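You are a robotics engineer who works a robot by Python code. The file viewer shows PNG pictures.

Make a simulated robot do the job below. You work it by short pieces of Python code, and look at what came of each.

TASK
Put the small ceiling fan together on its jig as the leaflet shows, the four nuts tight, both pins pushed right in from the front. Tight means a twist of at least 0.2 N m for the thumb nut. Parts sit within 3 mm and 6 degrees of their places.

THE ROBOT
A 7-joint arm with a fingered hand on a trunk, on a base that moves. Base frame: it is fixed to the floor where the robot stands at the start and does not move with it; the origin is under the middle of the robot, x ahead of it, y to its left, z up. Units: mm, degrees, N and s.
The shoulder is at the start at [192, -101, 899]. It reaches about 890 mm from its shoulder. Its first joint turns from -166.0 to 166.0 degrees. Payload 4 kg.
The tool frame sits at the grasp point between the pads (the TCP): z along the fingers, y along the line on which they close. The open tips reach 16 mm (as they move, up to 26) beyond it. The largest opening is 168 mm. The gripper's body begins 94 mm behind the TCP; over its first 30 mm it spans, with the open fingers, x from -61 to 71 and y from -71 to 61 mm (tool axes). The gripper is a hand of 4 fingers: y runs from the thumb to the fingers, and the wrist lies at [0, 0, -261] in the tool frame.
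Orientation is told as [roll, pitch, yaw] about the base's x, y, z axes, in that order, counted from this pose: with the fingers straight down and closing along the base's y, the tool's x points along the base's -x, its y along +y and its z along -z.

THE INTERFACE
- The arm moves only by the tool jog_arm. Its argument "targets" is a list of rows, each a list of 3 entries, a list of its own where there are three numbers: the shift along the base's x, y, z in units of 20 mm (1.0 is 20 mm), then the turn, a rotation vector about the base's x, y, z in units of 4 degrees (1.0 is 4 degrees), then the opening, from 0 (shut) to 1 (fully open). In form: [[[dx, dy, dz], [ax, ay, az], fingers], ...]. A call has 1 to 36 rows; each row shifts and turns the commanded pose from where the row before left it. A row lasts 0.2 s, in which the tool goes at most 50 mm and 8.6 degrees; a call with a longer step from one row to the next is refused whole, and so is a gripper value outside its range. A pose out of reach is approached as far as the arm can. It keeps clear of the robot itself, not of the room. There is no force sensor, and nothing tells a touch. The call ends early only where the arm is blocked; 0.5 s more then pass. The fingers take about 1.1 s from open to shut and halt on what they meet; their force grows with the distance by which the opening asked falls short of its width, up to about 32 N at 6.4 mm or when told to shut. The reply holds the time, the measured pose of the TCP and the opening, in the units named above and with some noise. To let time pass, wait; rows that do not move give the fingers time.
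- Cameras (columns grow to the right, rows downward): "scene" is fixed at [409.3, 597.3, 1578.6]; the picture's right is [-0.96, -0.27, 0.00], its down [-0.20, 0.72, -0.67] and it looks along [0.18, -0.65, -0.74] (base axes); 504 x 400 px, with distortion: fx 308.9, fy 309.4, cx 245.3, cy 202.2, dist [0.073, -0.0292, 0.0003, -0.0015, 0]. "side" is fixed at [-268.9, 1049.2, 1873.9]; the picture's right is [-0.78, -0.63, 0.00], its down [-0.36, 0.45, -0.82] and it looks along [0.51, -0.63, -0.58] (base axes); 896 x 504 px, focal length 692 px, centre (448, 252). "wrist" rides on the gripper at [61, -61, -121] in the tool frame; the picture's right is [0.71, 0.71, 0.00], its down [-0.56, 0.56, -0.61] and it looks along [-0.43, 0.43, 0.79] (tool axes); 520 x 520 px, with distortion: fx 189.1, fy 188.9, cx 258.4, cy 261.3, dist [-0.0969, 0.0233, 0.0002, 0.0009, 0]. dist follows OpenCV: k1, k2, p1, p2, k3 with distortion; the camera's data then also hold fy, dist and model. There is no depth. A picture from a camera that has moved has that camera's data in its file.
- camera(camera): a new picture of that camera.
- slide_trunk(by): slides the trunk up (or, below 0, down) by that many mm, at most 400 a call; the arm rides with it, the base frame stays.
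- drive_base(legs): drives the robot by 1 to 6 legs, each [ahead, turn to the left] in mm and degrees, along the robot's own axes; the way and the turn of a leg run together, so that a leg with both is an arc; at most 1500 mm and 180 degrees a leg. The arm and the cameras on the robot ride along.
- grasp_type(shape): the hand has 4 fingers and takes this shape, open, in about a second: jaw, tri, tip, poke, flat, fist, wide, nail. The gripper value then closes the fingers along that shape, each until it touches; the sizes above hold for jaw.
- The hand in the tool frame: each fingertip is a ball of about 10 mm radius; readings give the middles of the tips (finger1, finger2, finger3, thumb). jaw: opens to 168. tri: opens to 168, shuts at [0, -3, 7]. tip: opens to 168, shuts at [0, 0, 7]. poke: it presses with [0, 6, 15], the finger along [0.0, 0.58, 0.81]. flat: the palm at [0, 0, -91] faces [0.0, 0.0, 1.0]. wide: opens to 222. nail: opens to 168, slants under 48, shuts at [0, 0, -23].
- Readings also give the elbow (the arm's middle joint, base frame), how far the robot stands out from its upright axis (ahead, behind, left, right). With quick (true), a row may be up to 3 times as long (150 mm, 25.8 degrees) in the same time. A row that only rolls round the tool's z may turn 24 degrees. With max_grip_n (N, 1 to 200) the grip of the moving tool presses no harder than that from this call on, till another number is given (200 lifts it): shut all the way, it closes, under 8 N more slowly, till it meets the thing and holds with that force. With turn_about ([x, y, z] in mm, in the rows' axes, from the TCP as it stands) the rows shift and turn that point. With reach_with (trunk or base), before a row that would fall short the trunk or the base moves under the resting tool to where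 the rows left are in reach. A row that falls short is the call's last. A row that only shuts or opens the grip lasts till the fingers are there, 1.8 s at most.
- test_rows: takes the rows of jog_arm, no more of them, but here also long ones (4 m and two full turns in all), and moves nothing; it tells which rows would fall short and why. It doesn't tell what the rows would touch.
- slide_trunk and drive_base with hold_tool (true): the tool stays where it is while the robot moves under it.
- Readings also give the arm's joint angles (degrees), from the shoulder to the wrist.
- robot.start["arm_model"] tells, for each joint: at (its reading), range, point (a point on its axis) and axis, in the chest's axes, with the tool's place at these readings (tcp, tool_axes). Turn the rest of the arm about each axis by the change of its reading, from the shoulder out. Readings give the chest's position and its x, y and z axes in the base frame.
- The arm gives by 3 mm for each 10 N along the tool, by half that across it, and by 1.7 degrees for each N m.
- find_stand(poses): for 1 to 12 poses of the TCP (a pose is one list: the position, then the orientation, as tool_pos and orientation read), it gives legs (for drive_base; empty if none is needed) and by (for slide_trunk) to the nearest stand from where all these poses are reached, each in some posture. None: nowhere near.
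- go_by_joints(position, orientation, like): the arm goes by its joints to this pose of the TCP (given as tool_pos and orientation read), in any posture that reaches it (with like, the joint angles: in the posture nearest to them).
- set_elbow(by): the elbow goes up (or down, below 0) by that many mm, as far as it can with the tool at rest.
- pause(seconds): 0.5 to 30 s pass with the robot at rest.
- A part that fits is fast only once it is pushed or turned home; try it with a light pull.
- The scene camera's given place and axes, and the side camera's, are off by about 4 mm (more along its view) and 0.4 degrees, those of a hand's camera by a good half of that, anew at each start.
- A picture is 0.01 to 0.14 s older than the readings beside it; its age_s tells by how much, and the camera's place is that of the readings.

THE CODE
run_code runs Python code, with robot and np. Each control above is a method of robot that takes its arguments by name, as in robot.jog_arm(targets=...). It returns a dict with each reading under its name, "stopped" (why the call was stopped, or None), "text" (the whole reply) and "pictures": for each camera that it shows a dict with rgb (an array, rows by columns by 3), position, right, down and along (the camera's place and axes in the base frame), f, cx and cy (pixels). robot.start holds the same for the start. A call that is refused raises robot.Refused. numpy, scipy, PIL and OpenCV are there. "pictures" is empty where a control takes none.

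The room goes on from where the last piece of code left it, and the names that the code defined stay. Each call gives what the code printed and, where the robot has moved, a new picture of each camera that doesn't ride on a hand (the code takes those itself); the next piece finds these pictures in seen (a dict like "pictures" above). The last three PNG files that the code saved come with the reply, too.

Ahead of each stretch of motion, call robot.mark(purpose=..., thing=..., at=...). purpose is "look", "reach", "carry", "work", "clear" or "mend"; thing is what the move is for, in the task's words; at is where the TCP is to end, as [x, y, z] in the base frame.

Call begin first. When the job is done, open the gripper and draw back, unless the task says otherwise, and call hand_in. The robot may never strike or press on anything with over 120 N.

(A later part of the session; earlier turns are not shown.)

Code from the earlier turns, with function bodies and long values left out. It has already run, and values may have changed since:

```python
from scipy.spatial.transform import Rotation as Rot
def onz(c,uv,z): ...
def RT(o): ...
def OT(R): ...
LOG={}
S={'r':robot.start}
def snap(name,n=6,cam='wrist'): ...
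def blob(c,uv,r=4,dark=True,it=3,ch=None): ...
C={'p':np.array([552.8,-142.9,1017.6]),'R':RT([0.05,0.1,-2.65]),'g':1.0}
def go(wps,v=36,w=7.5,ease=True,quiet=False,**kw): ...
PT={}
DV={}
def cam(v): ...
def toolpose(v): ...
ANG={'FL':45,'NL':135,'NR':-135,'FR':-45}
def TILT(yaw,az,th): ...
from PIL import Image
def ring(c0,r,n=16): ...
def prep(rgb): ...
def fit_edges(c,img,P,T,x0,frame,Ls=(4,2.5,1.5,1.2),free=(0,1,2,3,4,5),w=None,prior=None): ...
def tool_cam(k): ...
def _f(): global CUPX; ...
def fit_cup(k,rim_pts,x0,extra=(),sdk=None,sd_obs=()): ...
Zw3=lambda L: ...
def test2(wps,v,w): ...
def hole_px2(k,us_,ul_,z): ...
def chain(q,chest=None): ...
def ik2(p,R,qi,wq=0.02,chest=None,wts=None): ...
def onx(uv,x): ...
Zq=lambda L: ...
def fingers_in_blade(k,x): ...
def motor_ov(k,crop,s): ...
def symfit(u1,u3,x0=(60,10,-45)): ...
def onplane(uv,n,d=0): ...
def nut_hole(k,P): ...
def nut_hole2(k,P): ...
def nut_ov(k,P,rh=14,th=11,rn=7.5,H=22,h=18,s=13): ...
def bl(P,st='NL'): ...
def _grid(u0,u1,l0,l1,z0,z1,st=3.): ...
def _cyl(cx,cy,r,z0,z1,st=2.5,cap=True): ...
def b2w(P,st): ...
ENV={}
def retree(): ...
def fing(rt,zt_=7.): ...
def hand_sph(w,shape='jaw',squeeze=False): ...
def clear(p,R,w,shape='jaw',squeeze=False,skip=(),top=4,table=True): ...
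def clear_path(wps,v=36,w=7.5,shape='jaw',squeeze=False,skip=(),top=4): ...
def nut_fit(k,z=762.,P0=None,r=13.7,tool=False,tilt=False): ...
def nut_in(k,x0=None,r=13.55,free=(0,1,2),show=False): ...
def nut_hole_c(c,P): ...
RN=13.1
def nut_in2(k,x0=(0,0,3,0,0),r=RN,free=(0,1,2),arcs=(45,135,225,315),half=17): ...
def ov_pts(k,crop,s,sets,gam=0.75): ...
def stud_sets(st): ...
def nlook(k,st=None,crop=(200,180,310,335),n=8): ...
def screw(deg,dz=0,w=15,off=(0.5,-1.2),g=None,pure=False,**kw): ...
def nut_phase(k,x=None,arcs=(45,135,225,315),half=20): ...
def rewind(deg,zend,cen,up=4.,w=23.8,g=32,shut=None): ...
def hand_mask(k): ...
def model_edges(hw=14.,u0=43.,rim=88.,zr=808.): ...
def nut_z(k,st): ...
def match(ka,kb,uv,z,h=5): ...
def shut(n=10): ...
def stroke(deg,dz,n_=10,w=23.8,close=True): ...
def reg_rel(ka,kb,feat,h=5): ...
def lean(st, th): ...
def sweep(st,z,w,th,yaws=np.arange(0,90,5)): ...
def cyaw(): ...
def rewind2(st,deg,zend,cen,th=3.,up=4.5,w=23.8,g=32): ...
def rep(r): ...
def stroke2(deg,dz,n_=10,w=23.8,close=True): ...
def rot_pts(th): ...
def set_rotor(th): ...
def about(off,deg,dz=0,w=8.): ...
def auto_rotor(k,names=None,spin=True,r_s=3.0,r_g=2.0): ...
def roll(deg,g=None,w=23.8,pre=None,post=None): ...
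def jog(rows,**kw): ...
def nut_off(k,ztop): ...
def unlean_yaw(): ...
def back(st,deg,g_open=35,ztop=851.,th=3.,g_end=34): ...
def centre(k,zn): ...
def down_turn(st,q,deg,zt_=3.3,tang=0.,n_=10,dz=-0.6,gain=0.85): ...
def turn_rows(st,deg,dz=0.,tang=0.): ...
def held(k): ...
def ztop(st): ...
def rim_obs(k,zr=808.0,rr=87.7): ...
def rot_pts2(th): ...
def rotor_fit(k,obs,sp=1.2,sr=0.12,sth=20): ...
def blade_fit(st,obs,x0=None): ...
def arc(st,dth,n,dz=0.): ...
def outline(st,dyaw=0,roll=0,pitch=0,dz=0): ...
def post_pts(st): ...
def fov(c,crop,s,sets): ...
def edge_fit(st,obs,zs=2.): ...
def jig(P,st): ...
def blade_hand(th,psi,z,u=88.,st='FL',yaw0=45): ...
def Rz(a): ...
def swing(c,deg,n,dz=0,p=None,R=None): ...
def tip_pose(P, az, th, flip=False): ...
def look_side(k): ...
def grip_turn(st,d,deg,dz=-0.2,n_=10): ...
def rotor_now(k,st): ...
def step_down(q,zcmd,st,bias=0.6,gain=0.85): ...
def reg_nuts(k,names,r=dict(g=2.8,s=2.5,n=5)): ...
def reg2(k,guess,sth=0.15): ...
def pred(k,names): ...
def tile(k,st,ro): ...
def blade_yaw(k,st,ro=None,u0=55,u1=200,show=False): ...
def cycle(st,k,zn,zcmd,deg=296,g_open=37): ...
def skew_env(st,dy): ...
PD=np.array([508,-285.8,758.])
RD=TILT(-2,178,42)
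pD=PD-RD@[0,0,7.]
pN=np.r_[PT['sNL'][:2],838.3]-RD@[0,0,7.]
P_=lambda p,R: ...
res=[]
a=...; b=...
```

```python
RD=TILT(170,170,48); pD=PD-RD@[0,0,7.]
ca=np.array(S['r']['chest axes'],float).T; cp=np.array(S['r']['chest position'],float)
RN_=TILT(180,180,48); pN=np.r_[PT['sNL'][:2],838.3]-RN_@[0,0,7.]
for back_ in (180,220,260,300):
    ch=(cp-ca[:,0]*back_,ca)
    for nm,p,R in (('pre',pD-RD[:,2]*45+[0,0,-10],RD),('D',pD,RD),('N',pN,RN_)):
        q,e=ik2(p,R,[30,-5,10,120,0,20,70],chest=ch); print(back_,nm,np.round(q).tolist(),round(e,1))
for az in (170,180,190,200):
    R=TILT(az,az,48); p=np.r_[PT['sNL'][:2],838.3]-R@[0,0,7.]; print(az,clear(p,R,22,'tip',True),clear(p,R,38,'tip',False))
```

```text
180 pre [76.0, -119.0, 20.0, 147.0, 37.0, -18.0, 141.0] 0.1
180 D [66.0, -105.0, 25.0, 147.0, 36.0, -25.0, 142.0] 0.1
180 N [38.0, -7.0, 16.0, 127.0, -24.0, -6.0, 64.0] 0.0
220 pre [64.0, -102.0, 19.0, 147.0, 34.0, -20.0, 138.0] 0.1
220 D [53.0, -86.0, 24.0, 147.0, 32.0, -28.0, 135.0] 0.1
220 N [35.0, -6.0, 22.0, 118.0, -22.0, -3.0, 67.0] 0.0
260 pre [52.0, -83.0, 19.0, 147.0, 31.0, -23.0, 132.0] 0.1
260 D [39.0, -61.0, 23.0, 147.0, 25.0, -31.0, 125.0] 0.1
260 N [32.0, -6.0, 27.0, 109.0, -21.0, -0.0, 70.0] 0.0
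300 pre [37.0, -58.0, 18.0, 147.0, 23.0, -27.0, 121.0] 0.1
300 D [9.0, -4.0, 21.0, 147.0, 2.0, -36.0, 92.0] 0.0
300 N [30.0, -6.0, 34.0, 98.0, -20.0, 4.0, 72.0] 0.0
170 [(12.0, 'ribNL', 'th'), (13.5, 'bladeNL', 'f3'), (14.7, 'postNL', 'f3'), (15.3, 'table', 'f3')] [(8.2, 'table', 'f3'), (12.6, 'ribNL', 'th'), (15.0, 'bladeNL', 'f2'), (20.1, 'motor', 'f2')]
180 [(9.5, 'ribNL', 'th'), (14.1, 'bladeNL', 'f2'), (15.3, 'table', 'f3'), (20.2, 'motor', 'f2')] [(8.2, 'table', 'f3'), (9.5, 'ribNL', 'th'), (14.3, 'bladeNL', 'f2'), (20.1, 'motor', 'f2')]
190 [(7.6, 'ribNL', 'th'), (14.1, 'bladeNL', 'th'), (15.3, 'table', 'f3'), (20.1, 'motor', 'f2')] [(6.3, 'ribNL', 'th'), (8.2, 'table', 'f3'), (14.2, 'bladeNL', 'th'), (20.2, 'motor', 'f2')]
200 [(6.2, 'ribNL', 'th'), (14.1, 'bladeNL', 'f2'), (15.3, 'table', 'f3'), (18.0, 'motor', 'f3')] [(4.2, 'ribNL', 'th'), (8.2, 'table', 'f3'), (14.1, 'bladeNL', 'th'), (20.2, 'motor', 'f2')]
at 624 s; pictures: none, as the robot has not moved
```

```python
RN_=TILT(172,172,48); pN=np.r_[PT['sNL'][:2],838.3]-RN_@[0,0,7.]
for up in (80,110):
  for back_ in (220,260,300):
    ch=(cp-ca[:,0]*back_+[0,0,up],ca)
    for nm,p,R in (('pre',pD+[-45,10,10],RD),('D',pD,RD),('up',pD+[-50,0,130],RD),('N',pN,RN_)):
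        q,e=ik2(p,R,[30,-5,10,120,0,-20,70],chest=ch); print(up,back_,nm,np.round(q).tolist(),round(e,1))
```

```text
80 220 pre [71.0, -112.0, 46.0, 139.0, 42.0, -33.0, 153.0] 0.1
80 220 D [52.0, -87.0, 48.0, 141.0, 41.0, -41.0, 150.0] 0.1
80 220 up [71.0, -109.0, 11.0, 147.0, 33.0, -14.0, 133.0] 0.1
80 220 N [31.0, -7.0, 33.0, 122.0, -15.0, -20.0, 72.0] 0.0
80 260 pre [52.0, -90.0, 45.0, 142.0, 41.0, -38.0, 152.0] 0.1
80 260 D [21.0, -34.0, 46.0, 147.0, 27.0, -56.0, 127.0] 0.1
80 260 up [58.0, -91.0, 11.0, 147.0, 30.0, -16.0, 128.0] 0.1
80 260 N [29.0, -6.0, 38.0, 112.0, -13.0, -16.0, 75.0] 0.0
80 300 pre [28.0, -51.0, 44.0, 147.0, 35.0, -49.0, 140.0] 0.1
80 300 D [7.0, 1.0, 43.0, 141.0, -1.0, -52.0, 89.0] 0.0
80 300 up [45.0, -69.0, 10.0, 147.0, 24.0, -19.0, 121.0] 0.1
80 300 N [27.0, -6.0, 43.0, 101.0, -12.0, -11.0, 77.0] 0.0
110 220 pre [75.0, -115.0, 53.0, 133.0, 42.0, -34.0, 153.0] 0.1
110 220 D [58.0, -93.0, 56.0, 134.0, 41.0, -41.0, 151.0] 0.1
110 220 up [70.0, -109.0, 19.0, 147.0, 35.0, -20.0, 138.0] 0.1
110 220 N [32.0, -8.0, 39.0, 120.0, -15.0, -25.0, 71.0] 0.0
110 260 pre [59.0, -96.0, 53.0, 135.0, 42.0, -38.0, 152.0] 0.1
110 260 D [8.0, 2.0, 52.0, 144.0, -6.0, -64.0, 83.0] 0.0
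110 260 up [58.0, -91.0, 19.0, 147.0, 31.0, -23.0, 133.0] 0.1
110 260 N [29.0, -7.0, 43.0, 111.0, -13.0, -20.0, 74.0] 0.0
110 300 pre [6.0, 5.0, 50.0, 147.0, -7.0, -64.0, 81.0] 0.1
110 300 D [7.0, 2.0, 51.0, 137.0, -2.0, -56.0, 88.0] 0.0
110 300 up [44.0, -69.0, 18.0, 147.0, 26.0, -26.0, 125.0] 0.1
110 300 N [27.0, -6.0, 48.0, 100.0, -12.0, -14.0, 77.0] 0.0
at 624 s; pictures: none, as the robot has not moved
```

```python
def foot(x,y,z=0):
    t=np.linspace(0,1,30)[:,None]; cs=np.array([[255,267],[255,-267],[-255,-267],[-255,267],[255,267]],float)
    P=np.vstack([a+(b-a)*t for a,b in zip(cs[:-1],cs[1:])]); return np.c_[P+[x,y],np.full(len(P),z)]
Image.fromarray(fov(LOG['sc12'],(0,0,504,400),2,[(foot(168,-192),(0,255,0)),(foot(-152,-177),(255,0,0))])).save('w.png')
Image.fromarray(fov(LOG['sd12'],(400,100,896,504),2,[(foot(168,-192),(0,255,0)),(foot(-152,-177),(255,0,0))])).save('w2.png')
print(onz(LOG['sc12'],(452,385),0),onz(LOG['sc12'],(503,372),0),onz(LOG['sc12'],(452,385),300),onz(LOG['sc12'],(500,272),0),onz(LOG['sd12'],(870,450),0))
```

```text
[-373.5   20.5    0. ] [-599.2  -98.4    0. ] [-224.8  130.1  300. ] [-717.8 -651.7    0. ] [ -413.3 -1011.5     0. ]
at 624 s; pictures: w.png, w2.png
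```

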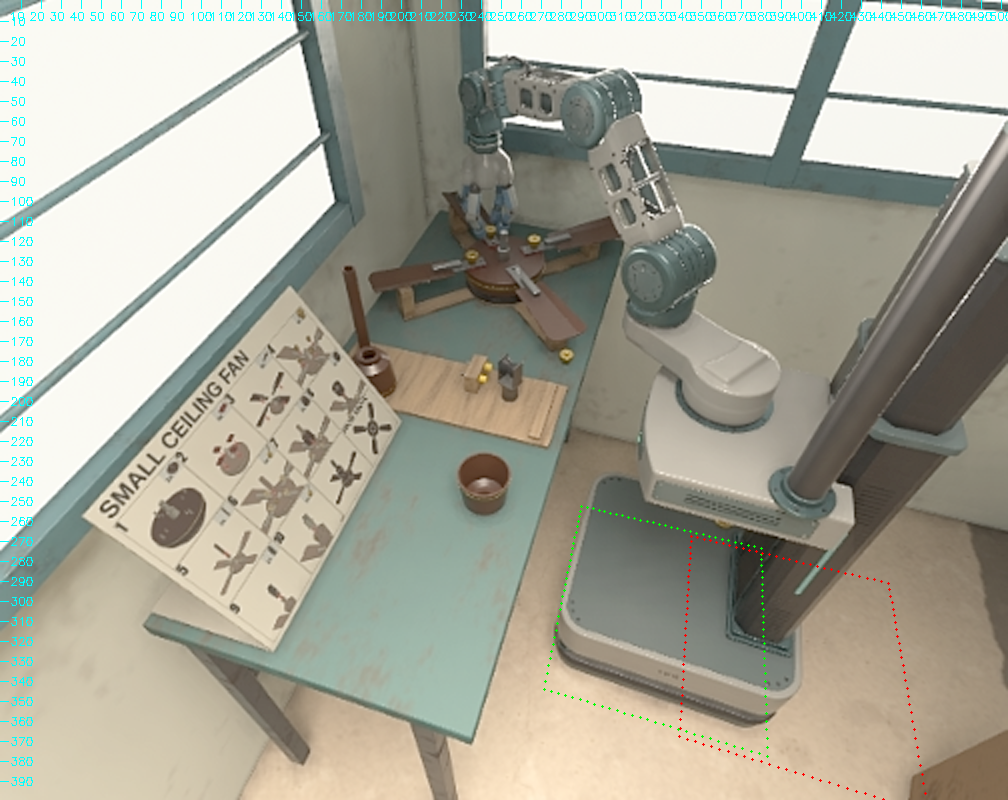

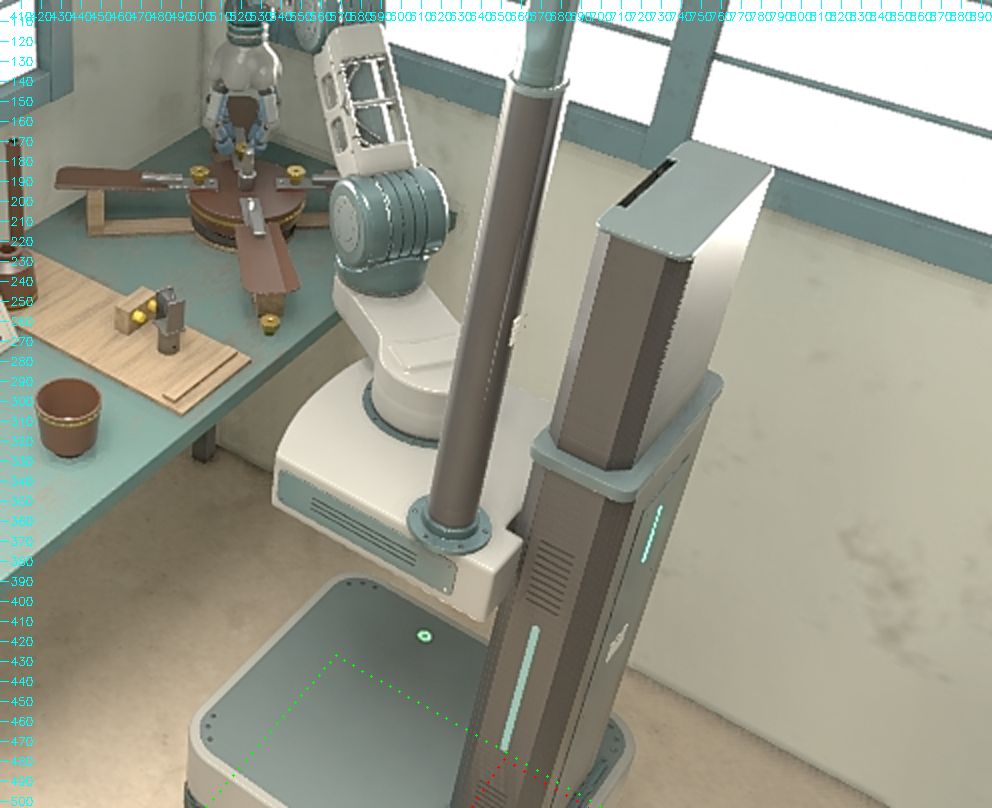

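```python
robot.mark(purpose='clear',thing='thumb nut',at=[734,-548,950])
C['g']=40/168.; jog([[[0,0,0],[0,0,0],C['g']]])
centre('w4',836.8)
r=robot.slide_trunk(by=110); S['r']=r; print(r['tool_pos'],r['orientation'],r['stopped'])
robot.mark(purpose='reach',thing='thumb nut',at=[503,-285,763])
r=robot.drive_base(legs=[[-250,0]]); S['r']=r; print(r['text'])
```

```text
t 624.5 pos [733.8, -549.1, 840.0] ori [2.3, -1.8, 72.3] err [-0.  -0.8  1.1] [0.04, -0.19, -0.67] w 42.3 q [32.5, 0.8, 35.8, 75.4, -3.1, 71.6, 164.6]
w4 nut in tool [-1.4, 0.4, 4.1] (z by pose 4.7, by size 3.2) world [732.8, -548.8, 837.4] rotor -7.8 phase (10.0, 0.14)
[734.4, -548.3, 950.4] [2.5, -1.8, 72.4] None
time_s: 628.4
tool_pos: [478.9, -534.3, 949.7]
orientation: [2.4, -1.8, 72.7]
grip_width: 40.3
shape: jaw
fingertips: [[28.8, 0.3, 6.6], [-0.2, 30.7, 7.7], [-30.1, -0.6, 6.0], [-0.6, -29.5, 7.0]]
joint angles: [34.2, -1.5, 35.7, 75.4, -3.3, 71.6, 165.3]
elbow: [254.7, -387.4, 1280.8]
trunk travel left (down, up): [-573.0, 17.0]
robot x, y, heading: [-88.3, -180.9, -2.4]
stands out: [659.0, 255.0, 267.0, 435.0]
chest position: [-85.6, -181.3, 1088.0]
chest axes: [[0.9991, -0.0417, -0.0007], [0.0417, 0.9991, 0.0001], [0.0007, -0.0001, 1.0]]
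at 628 s; pictures: scene, side
```

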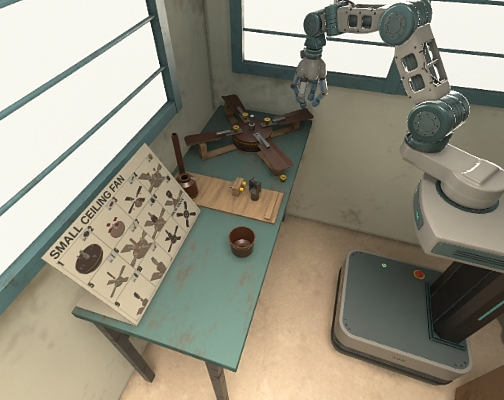

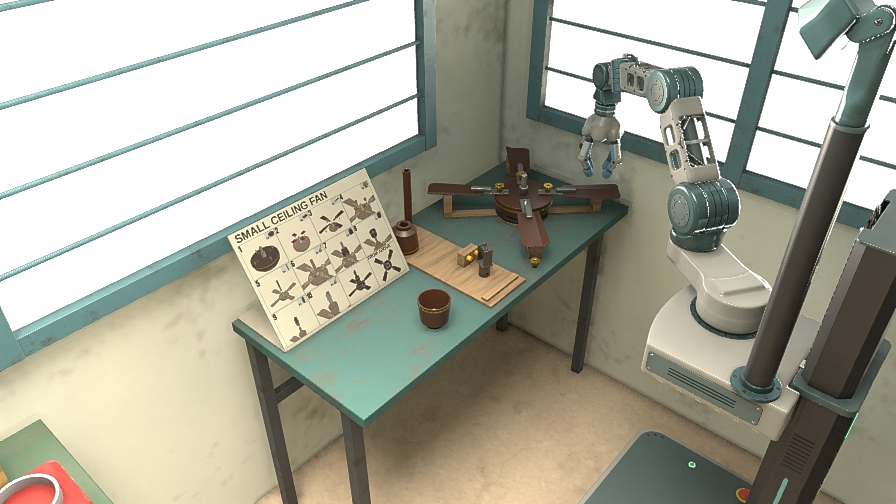

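```python
r=S['r']; C['p']=np.array(r['tool_pos'])-[0.3,-0.3,0.8]; C['R']=Rz(0.5)@RT(r['orientation'])
snap('sc13',n=8,cam='scene'); snap('sd13',n=8,cam='side')
g0=C['g']; C['g']=1.0
pre=pD+np.array([-38,7,12])
wD=[dict(p=[455,-400,890],R=TILT(125,170,24),g=90),dict(p=[448,-290,815],R=TILT(165,170,45),g=50),dict(p=pre,R=RD,g=40)]
print(clear_path(wD,30,8,shape='tip',top=6)); test2(wD,30,8)
test2(wD+[dict(p=pD),dict(p=pD+[-30,12,8]),dict(p=pD+[-55,10,60]),dict(p=[470,-330,900]),dict(p=pN+[-20,0,45],R=RN_),dict(p=pN)],30,8)
C['g']=g0
```

```text
(16, [(11.4, 'bladeNL', 'th', 12), (19.4, 'table', 'th', 15), (25.9, 'nutD', 'f2', 15), (43.8, 'postNL', 'f2', 15), (99.1, 'ribNL', 'f1', 15), (102.8, 'ribNR', 'th', 0)])
16 rows
every row is in reach
fingertips at the last pose, as now bent (base frame): [[489.0, -283.0, 793.0], [466.0, -309.0, 771.0], [450.0, -276.0, 749.0], [476.0, -250.0, 771.0]]
31 rows
every row is in reach
fingertips at the last pose, as now bent (base frame): [[666.0, -441.0, 862.0], [643.0, -467.0, 839.0], [627.0, -434.0, 818.0], [652.0, -408.0, 840.0]]
at 628 s; pictures: scene, side
```

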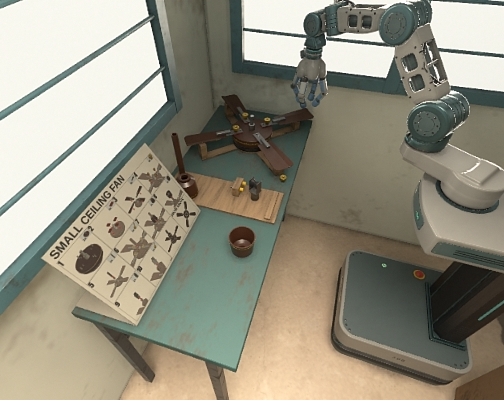

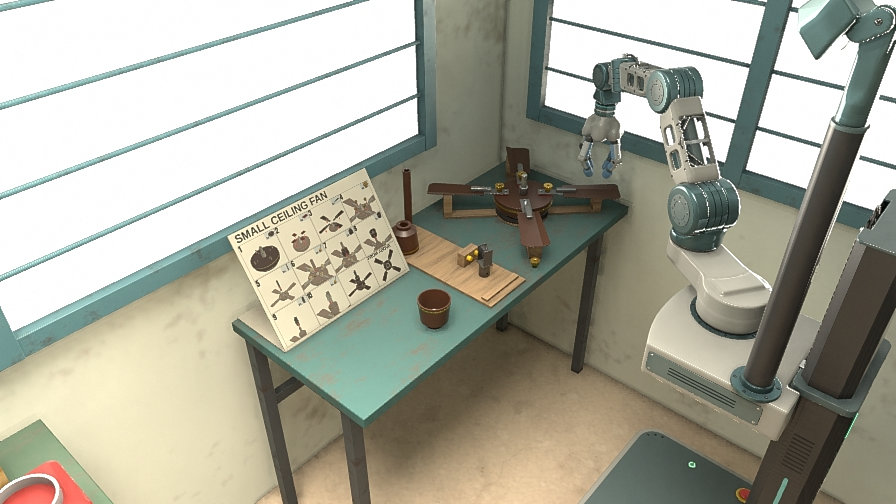

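```python
r=robot.grasp_type(shape='tip'); S['r']=r; C['g']=1.0
wD=[dict(p=[450,-400,892],R=TILT(125,170,24),g=90),dict(p=[438,-292,815],R=TILT(165,170,45),g=50),dict(p=pre,R=RD,g=40)]
print(clear_path(wD,30,8,shape='tip',top=3))
go(wD,30,8)
snap('x0',n=8); DV['x0']=np.zeros(6); print(S['r']['fingertips'])
Image.fromarray(ov_pts('x0',(100,60,420,340),3,[(ring([508,-285.8,762],13.1,48)[0],(255,0,0)),(outline('NL',2.6),(255,0,255)),(post_pts('NL'),(0,255,0))])).save('w.png')
```

```text
(16, [(15.4, 'bladeNL', 'th', 11), (19.4, 'table', 'th', 15), (25.9, 'nutD', 'f2', 15)])
t 634.0 pos [466.6, -280.8, 776.9] ori [-0.5, 48.1, 169.6] err [ 1.7 -2.9  2.2] [ 0.3 -0.2 -0. ] w 39.0 q [62.4, -96.2, 51.1, 133.2, 38.2, -37.5, 146.4] cz 1086.9
[[124.6, -0.6, -11.6], [-0.5, 28.5, 7.3], [-123.6, -0.3, -12.1], [0.6, -29.6, 6.3]]
at 634 s; pictures: scene, side, w.png
```

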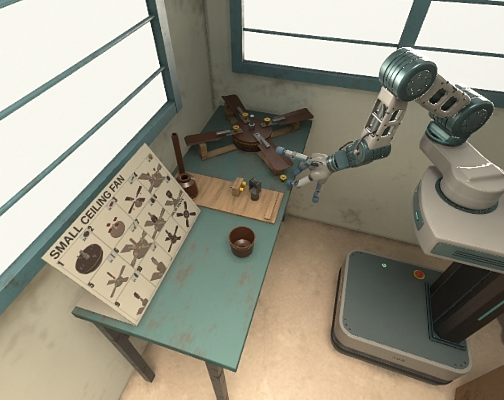

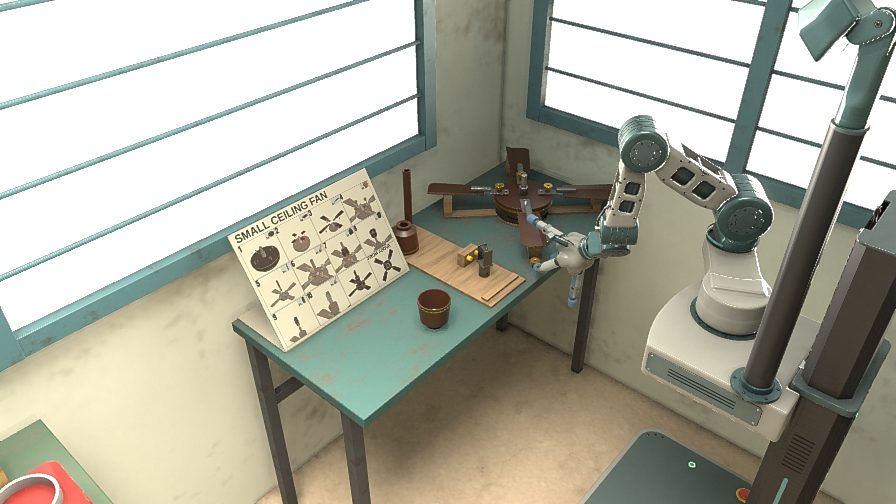

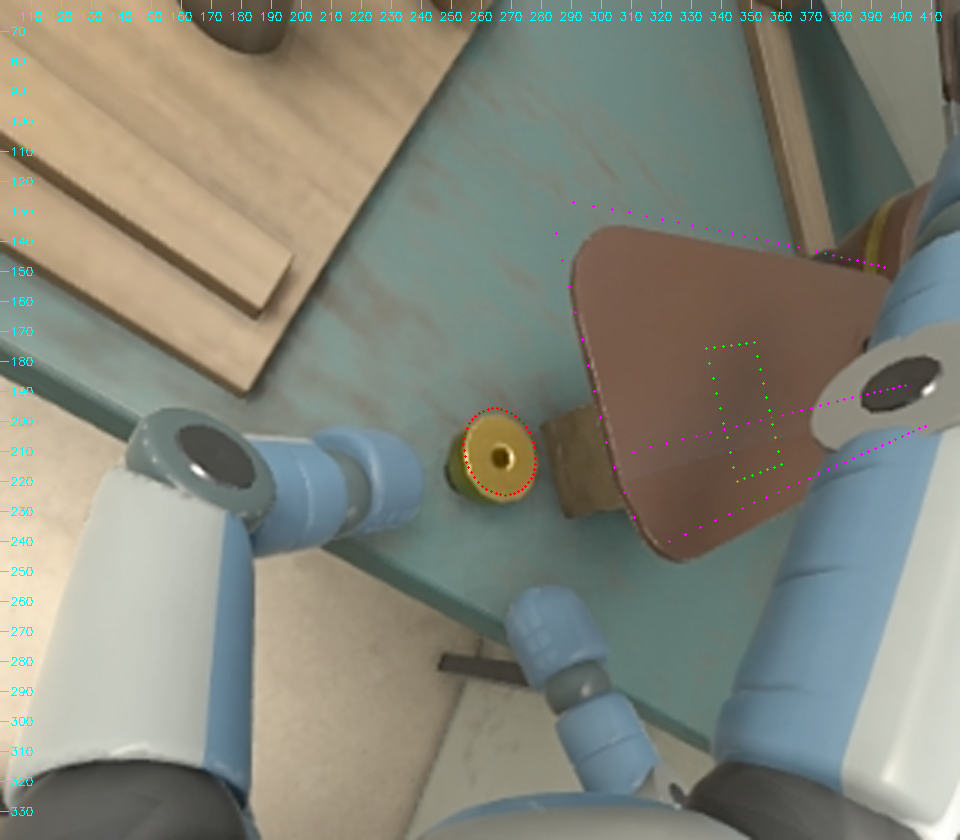

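```python
def nut_w(k,P0,arcs=None):
    c=cam(k); img=prep(c['rgb']); P,T_=ring((0,0,0),RN,48)
    if arcs is not None:
        a=np.degrees(np.arctan2(P[:,1],P[:,0])); m=np.zeros(48,bool)
        for a0,h in arcs: m|=np.abs((a-a0+180)%360-180)<=h
        P,T_=P[m],T_[m]
    x,res,sg,nr=fit_edges(c,img,P,T_,np.array(P0,float),lambda x,Q:Q+x[:3],Ls=(2.,1.5,1.2),free=(0,1,2)); return x,np.median(np.abs(res))
c=cam('x0'); uh=blob(c,(266.3,212),r=4.5,dark=True); P=onz(c,uh,762); print(uh,P,nut_w('x0',P),toolpose('x0')[0],C['p'])
Image.fromarray(ov_pts('x0',(240,185,300,240),14,[(ring(P,13.1,48)[0],(255,0,0)),(ring(P-[0,0,21],7.5,48)[0],(0,255,0))])).save('w.png')
```

```text
[266.1 212.4] [ 505.7 -286.3  762. ] (array([ 505.6, -286.3,  763.1]), np.float64(0.09007594922264722)) [ 464.7 -282.4  776.9] [ 464.9 -277.9  774.7]
at 634 s; pictures: w.png
```

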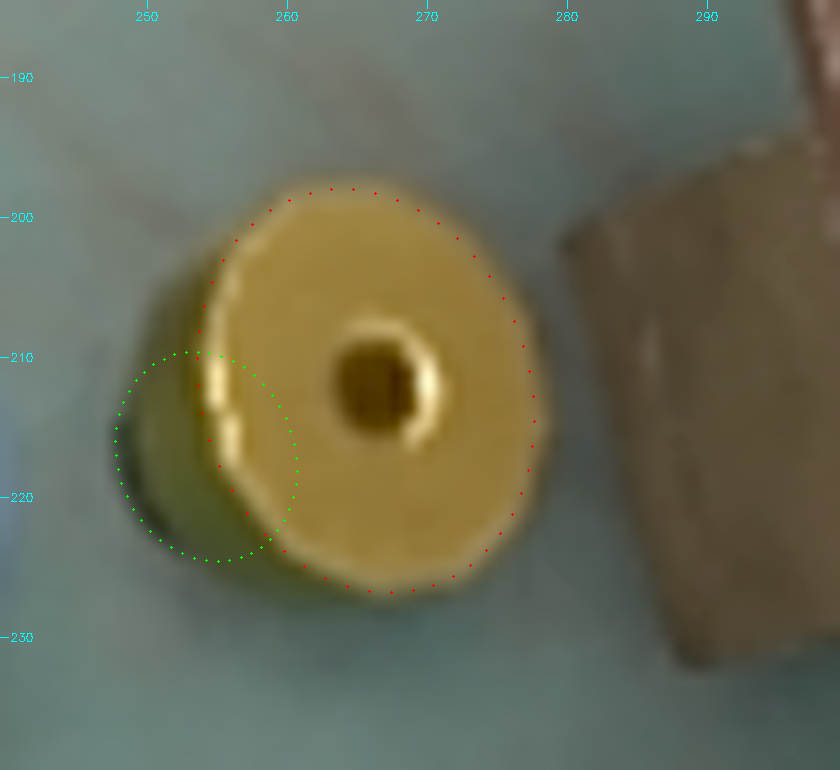

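```python
PDn=np.array([505.8,-286.2,757.6]); p_,R_=toolpose('x0')
d=PDn-RD@[0,0,7.]-0.5*(p_+np.array(S['r']['tool_pos']))+[0.4,0.3,0]; print(d)
go([dict(d=d*[0.5,0.9,0.6]),dict(d=d*[0.5,0.1,0.4],v=10)],14,8)
snap('x1',n=8); DV['x1']=np.zeros(6); p_,R_=toolpose('x1')
x,res=nut_w('x1',[505.8,-286.2,762.5]); print(x,res,'head centre in tool',R_.T@(x-[0,0,5]-p_),'from ball centre (base)',x-[0,0,5]-p_-R_@[0,0,7],S['r']['fingertips'])
Image.fromarray(ov_pts('x1',(180,170,340,330),6,[(ring(x,13.1,48)[0],(255,0,0)),(ring(x-[0,0,21],7.5,48)[0],(0,255,0))])).save('w.png')
```

```text
[ 35.4  -3.4 -14.6]
t 635.9 pos [500.5, -283.9, 759.9] ori [-0.5, 48.1, 169.5] err [ 0.2 -2.6 -0.2] [ 0.3 -0.2 -0.1] w 39.0 q [59.4, -88.1, 54.5, 126.4, 33.7, -37.8, 138.6] cz 1086.9
[ 506.2 -284.7  762.4] 0.09340888876691028 head centre in tool [2.5 0.7 8.4] from ball centre (base) [ 2.5 -1.2  0.9] [[124.6, -0.6, -11.6], [-0.5, 28.5, 7.3], [-123.6, -0.3, -12.1], [0.6, -29.6, 6.3]]
at 636 s; pictures: scene, side, w.png
```

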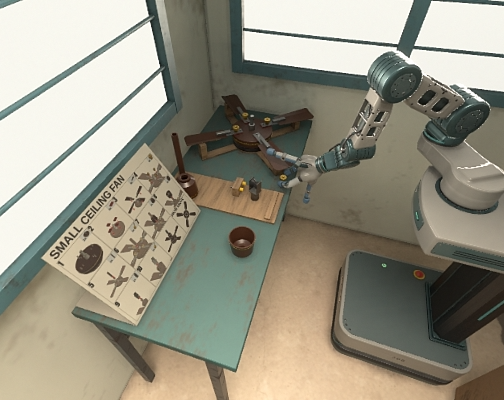

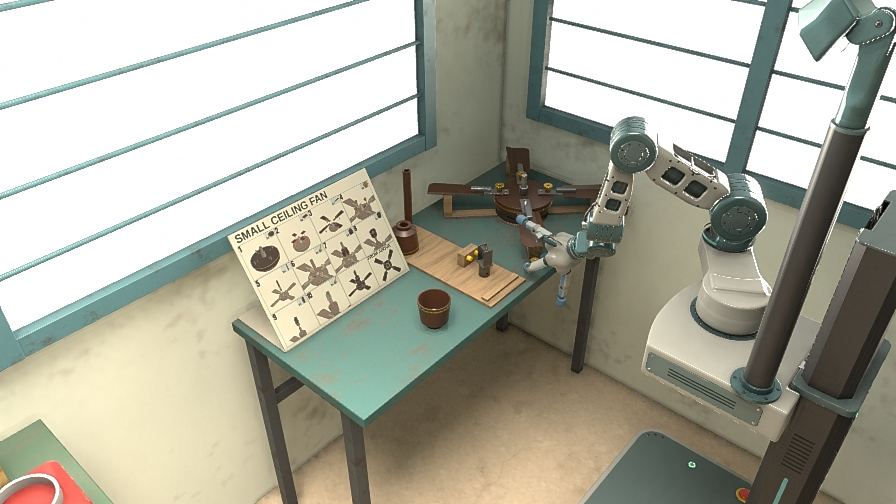

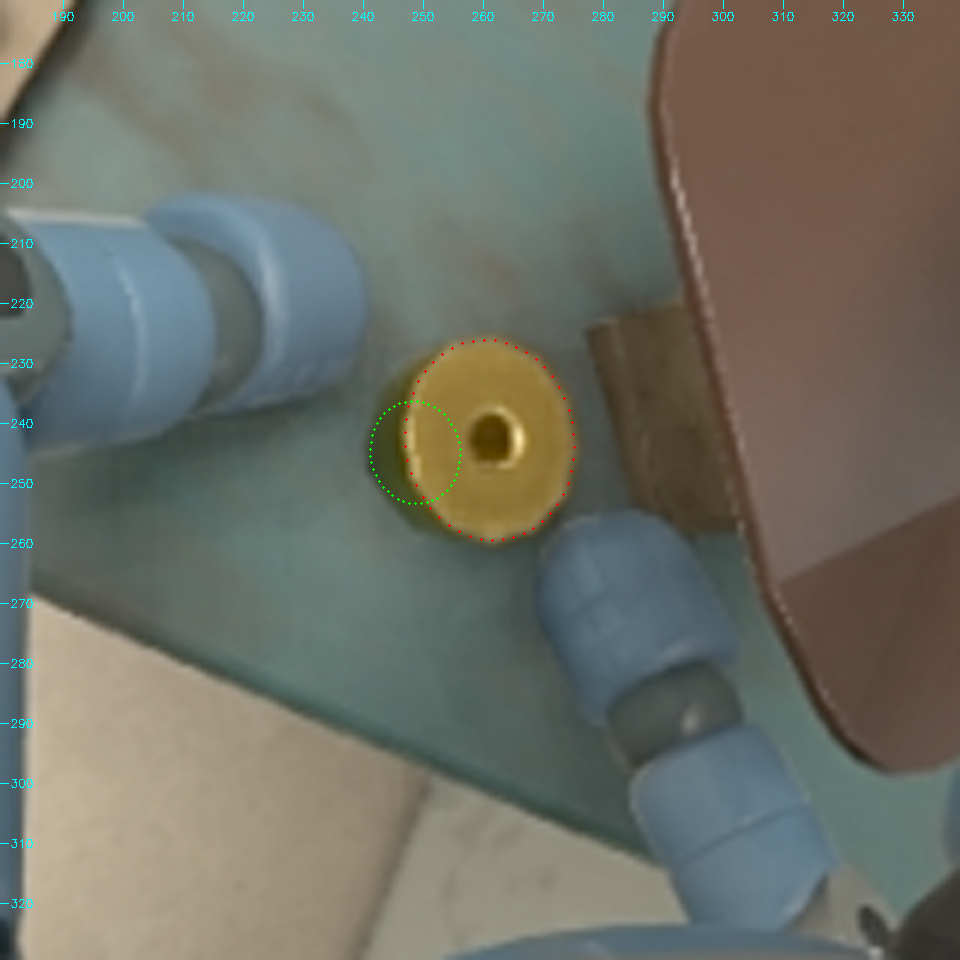

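```python
d=np.array([3.0,-1.2,0.9]); G=C['g']; C['p']=C['p']+d; C['g']=0.
jog([[(d/20).tolist(),[0,0,0],G],[[0,0,0],[0,0,0],G],[[0,0,0],[0,0,0],0.]],max_grip_n=8)
snap('x2',n=8); DV['x2']=np.zeros(6); p_,R_=toolpose('x2'); print(S['r']['fingertips'])
x=np.array([506.5,-285,762.5])
Image.fromarray(ov_pts('x2',(180,170,340,330),6,[(ring(x,13.1,48)[0],(255,0,0)),(ring(x-[0,0,21],7.5,48)[0],(0,255,0))])).save('w.png')
```

```text
t 638.0 pos [504.2, -285.0, 760.6] ori [-0.5, 48.1, 169.6] err [ 0.9 -2.5 -0.4] [0.31, -0.16, -0.03] w 22.6 q [59.1, -87.1, 54.4, 125.9, 33.0, -37.6, 137.4]
[[113.0, -0.1, -4.0], [0.1, 19.5, 6.5], [-113.7, 0.2, -4.5], [-0.4, -20.3, 6.6]]
at 638 s; pictures: scene, side, w.png
```

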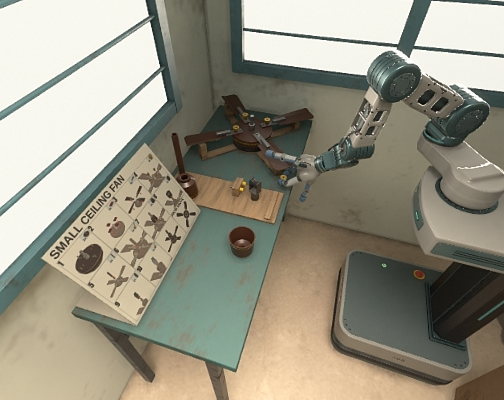

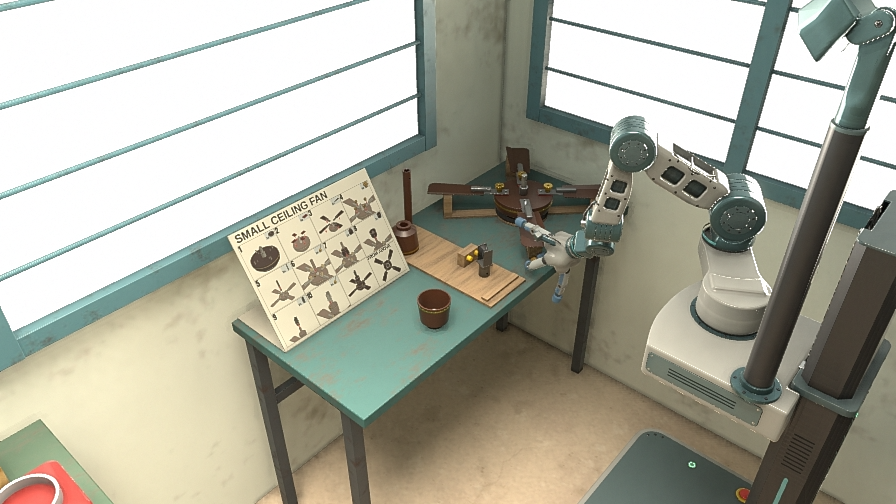

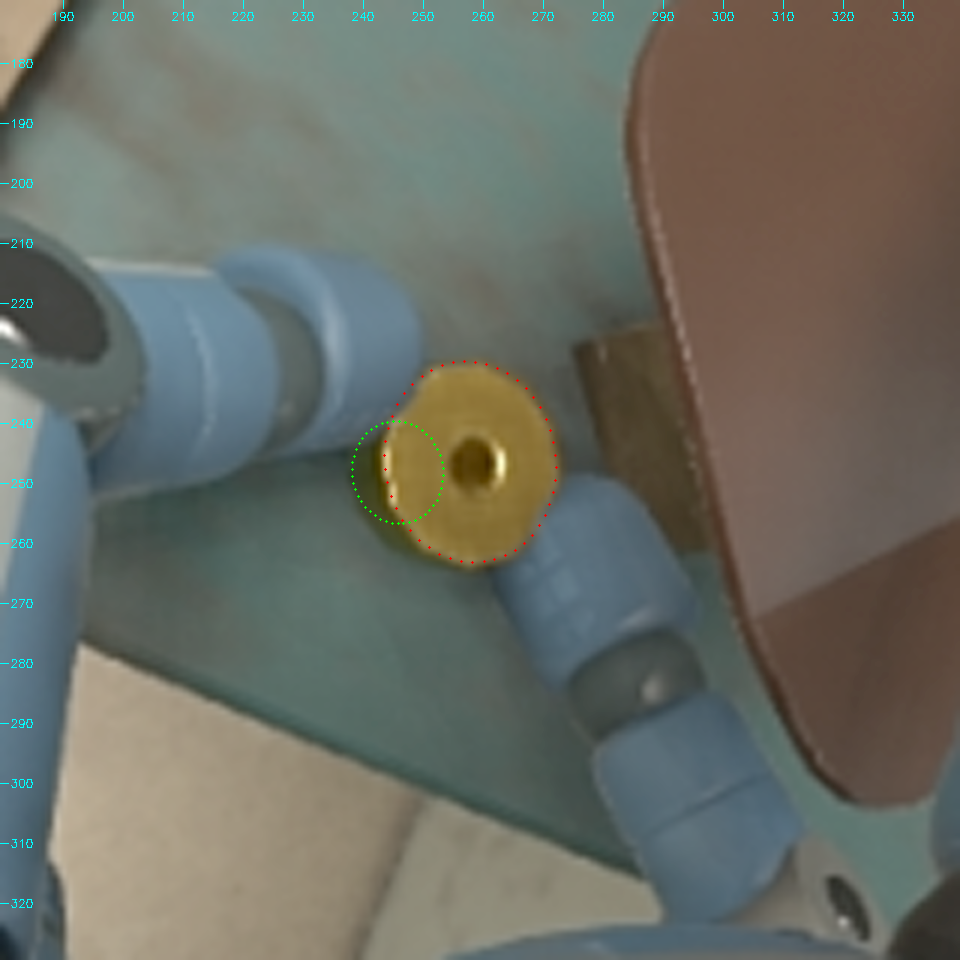

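```python
def nut_t(k,x0,free=(0,1,2)):
    """nut's top in the tool frame: centre, and tilt from the nominal up direction"""
    c=tool_cam(k); img=prep(c['rgb']); P,T_=ring((0,0,0),RN,48)
    a=np.degrees(np.arctan2(P[:,1],P[:,0])); m=(np.abs((a+180)%360-180)<=58)|(np.abs((a)%360-180)<=50); P,T_=P[m],T_[m]
    B=Rot.from_rotvec([0,np.radians(-48),0]).as_matrix()
    fr=lambda x,Q:Q@(Rot.from_rotvec(np.radians([x[3],x[4],0])).as_matrix()@B).T+x[:3]
    x,res,sg,nr=fit_edges(c,img,P,T_,np.array(x0,float),fr,Ls=(2.,1.5,1.2),free=free); return np.round(x,2),round(float(np.median(np.abs(res))),2),fr
p_,R_=toolpose('x2'); print('up in tool',R_.T@[0,0,1.]); x0=np.r_[R_.T@(np.array([507,-285,762.5])-p_),0,0]
xt,res,fr=nut_t('x2',x0); print(x0,xt,res, nut_t('x2',xt,(0,1,2,3,4))[:2]); XT=xt.copy()
del ENV['nutD']; retree()
off=np.array(S['r']['tool_pos'])-C['p']; print(off)
RN_=TILT(172,172,48); sNL=PT['sNL']; pN=np.r_[sNL[:2],842.3]-RN_@XT[:3]; print(pN)
wN=[dict(p=C['p']+[-6,8,10],v=10),dict(p=[478,-252,790]),dict(p=[472,-256,860]),dict(p=[520,-370,925]),dict(p=pN+[-45,-10,55],R=RN_),dict(p=pN+[0,2,20])]
print(clear_path(wN,24,7,shape='tip',squeeze=True,top=6),clear_path(wN,24,7,shape='tip',squeeze=False,top=6)); test2(wN,24,7)
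```

```text
up in tool [ 0.7 -0.  -0.7]
[3.4 0.2 3.1 0.  0. ] [2.7 0.6 2.7 0.  0. ] 0.08 (array([ 2.8,  0.6,  2.7, -5.8, -1.1]), 0.07)
[ 0.9 -2.5 -0.4]
[ 642.3 -435.6  842.1]
(20, [(7.3, 'table', 'f2', 0), (7.7, 'bladeNL', 'f2', 4), (17.6, 'postNL', 'f2', 0), (27.3, 'ribNL', 'th', 19), (34.5, 'motor', 'f3', 19), (42.5, 'spindle', 'f2', 19)]) (20, [(7.3, 'table', 'f2', 0), (7.7, 'bladeNL', 'f2', 4), (17.6, 'postNL', 'f2', 0), (27.3, 'ribNL', 'th', 19), (39.2, 'motor', 'f2', 19), (42.5, 'spindle', 'f2', 19)])
20 rows
every row is in reach
fingertips at the last pose, as now bent (base frame): [[715.0, -446.0, 950.0], [645.0, -455.0, 859.0], [566.0, -423.0, 782.0], [651.0, -416.0, 859.0]]
at 638 s; pictures: scene, side
```

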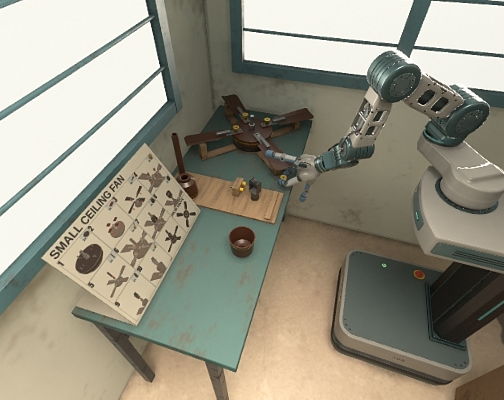

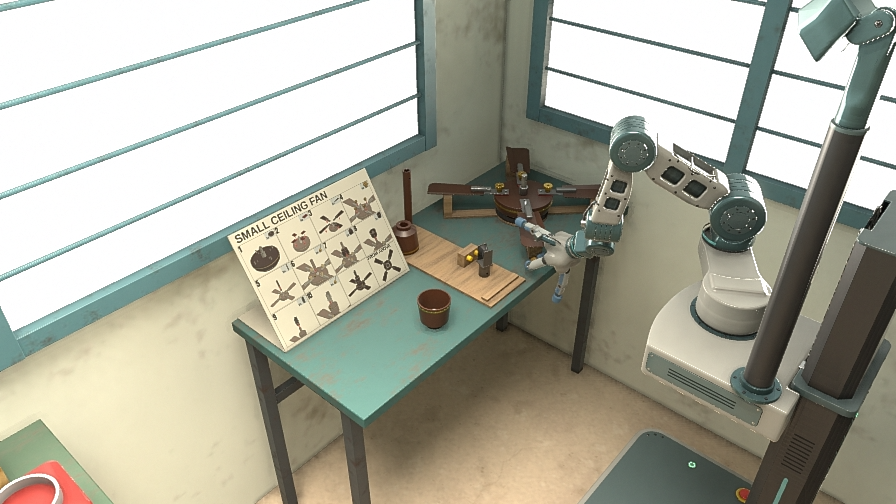

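```python
robot.mark(purpose='carry',thing='thumb nut',at=[642,-436,842])
wN=[dict(p=C['p']+[-6,9,10],v=9),dict(p=[478,-243,790],v=18),dict(p=[472,-248,860]),dict(p=[520,-370,925]),dict(p=pN+[-45,-10,58],R=RN_),dict(p=pN+[0,2,22],v=16)]
print(clear_path(wN,24,7,shape='tip',squeeze=True,top=3))
go(wN,24,7,max_grip_n=8)
snap('x3',n=8); DV['x3']=np.zeros(6); p_,R_=toolpose('x3'); print(S['r']['fingertips'])
xt,res,fr=nut_t('x3',XT); print(xt,res,nut_t('x3',xt,(0,1,2,3,4))[:2])
Pn=p_+R_@xt[:3]
Image.fromarray(ov_pts('x3',(130,100,420,340),4,sum([stud_sets(s) for s in ANG],[])+[(ring(Pn,13.1,48)[0],(255,0,0)),(ring(Pn-[0,0,21.7],7.5,48)[0],(255,0,255))])).save('w.png')
```

```text
(23, [(7.1, 'table', 'f2', 0), (8.9, 'bladeNL', 'f3', 22), (17.4, 'postNL', 'f2', 0)])
t 643.1 pos [641.8, -433.7, 865.0] ori [-0.9, 47.9, 170.9] err [-0.5 -0.1  0.9] [ 0.6  0.  -0.4] w 23.0 q [62.4, -54.3, 45.3, 97.5, -2.0, -10.7, 88.7] cz 1087.5
[[96.1, -0.3, 5.8], [0.1, 19.5, 6.5], [-97.2, 0.0, 4.8], [0.0, -18.6, 5.8]]
[3.6 0.4 0.9 0.  0. ] 0.08 (array([ 3.6,  0.3,  1. , -2.2, -0.5]), 0.13)
at 643 s; pictures: scene, side, w.png
```

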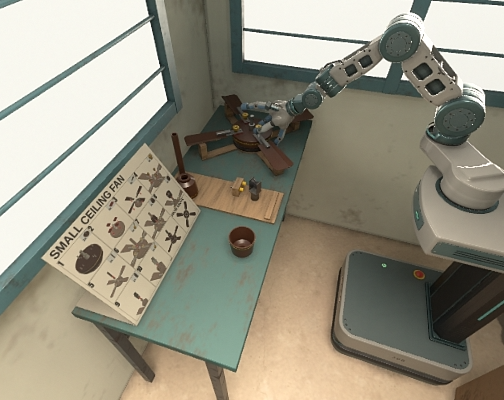

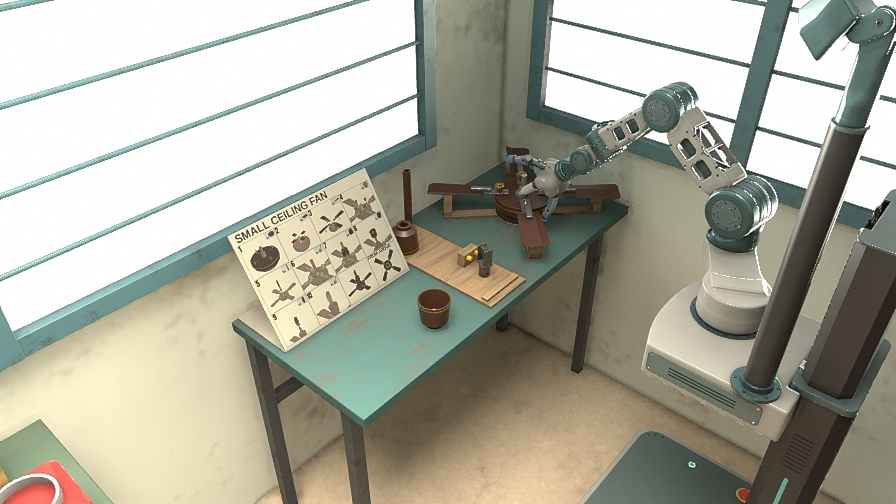

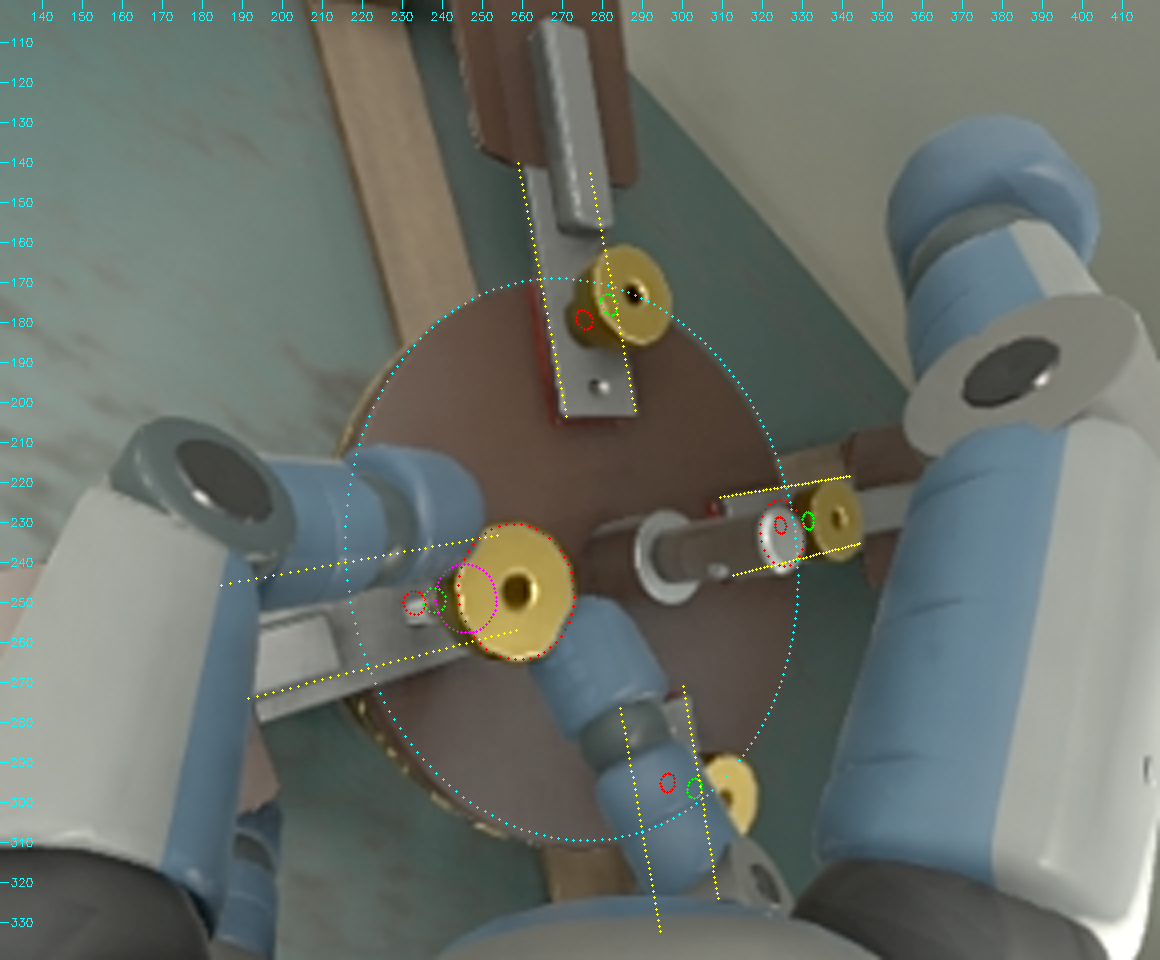

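```python
c=cam('x3')
obs={'nFL':blob(c,(287.7,172.7),r=3.5,dark=True),'gFL':blob(c,(279.4,196),r=2.5,dark=False),'nFR':blob(c,(339.3,229.3),r=2.5,dark=True),'spin':(325.0,234.2),'hNL':(233.6,251.8),'nNR':(310.8,298.4)}
print(obs); th=rotor_fit('x3',obs); set_rotor(th); skew_env('NL',2.6)
p_,R_=toolpose('x3'); Pn=p_+R_@np.array([3.5,0.4,1.2]); print(p_,Pn,PT['sNL'],PT['sNL']-Pn, blade_yaw('x3','FL'),blade_yaw('x3','NL'))
Image.fromarray(ov_pts('x3',(205,215,340,285),8,sum([stud_sets(s) for s in ANG],[])+[(ring(Pn,13.1,48)[0],(255,0,0)),(ring(Pn-[0,0,21.7],7.5,48)[0],(255,0,255))])).save('w.png')
Image.fromarray(ov_pts('x3',(200,0,340,210),4,stud_sets('FL')+[(outline('FL'),(255,0,255)),(outline('FL',-4.3),(0,255,0))])).save('w2.png')
```

```text
{'nFL': array([287.6, 173.4]), 'gFL': array([280.7, 196.3]), 'nFR': array([338.4, 229.6]), 'spin': (325.0, 234.2), 'hNL': (233.6, 251.8), 'nNR': (310.8, 298.4)}
rotor x3 [0.74, 0.96, 0.32, 0.05, -0.03, 0.03, -6.27] [-0.0, 0.0, 0.3, -0.2, -0.4, -0.4, 0.3, -0.1, 0.1, 0.1, -0.8, 0.3]
[ 642.3 -433.4  866.9] [ 645.5 -434.3  868.7] [ 645.6 -437.1  826.4] [  0.2  -2.8 -42.3] (np.float64(-3.7), np.float64(-3.6), 46, 50) (np.float64(-4.6), np.float64(2.9), 0, 22)
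at 643 s; pictures: w.png, w2.png
```

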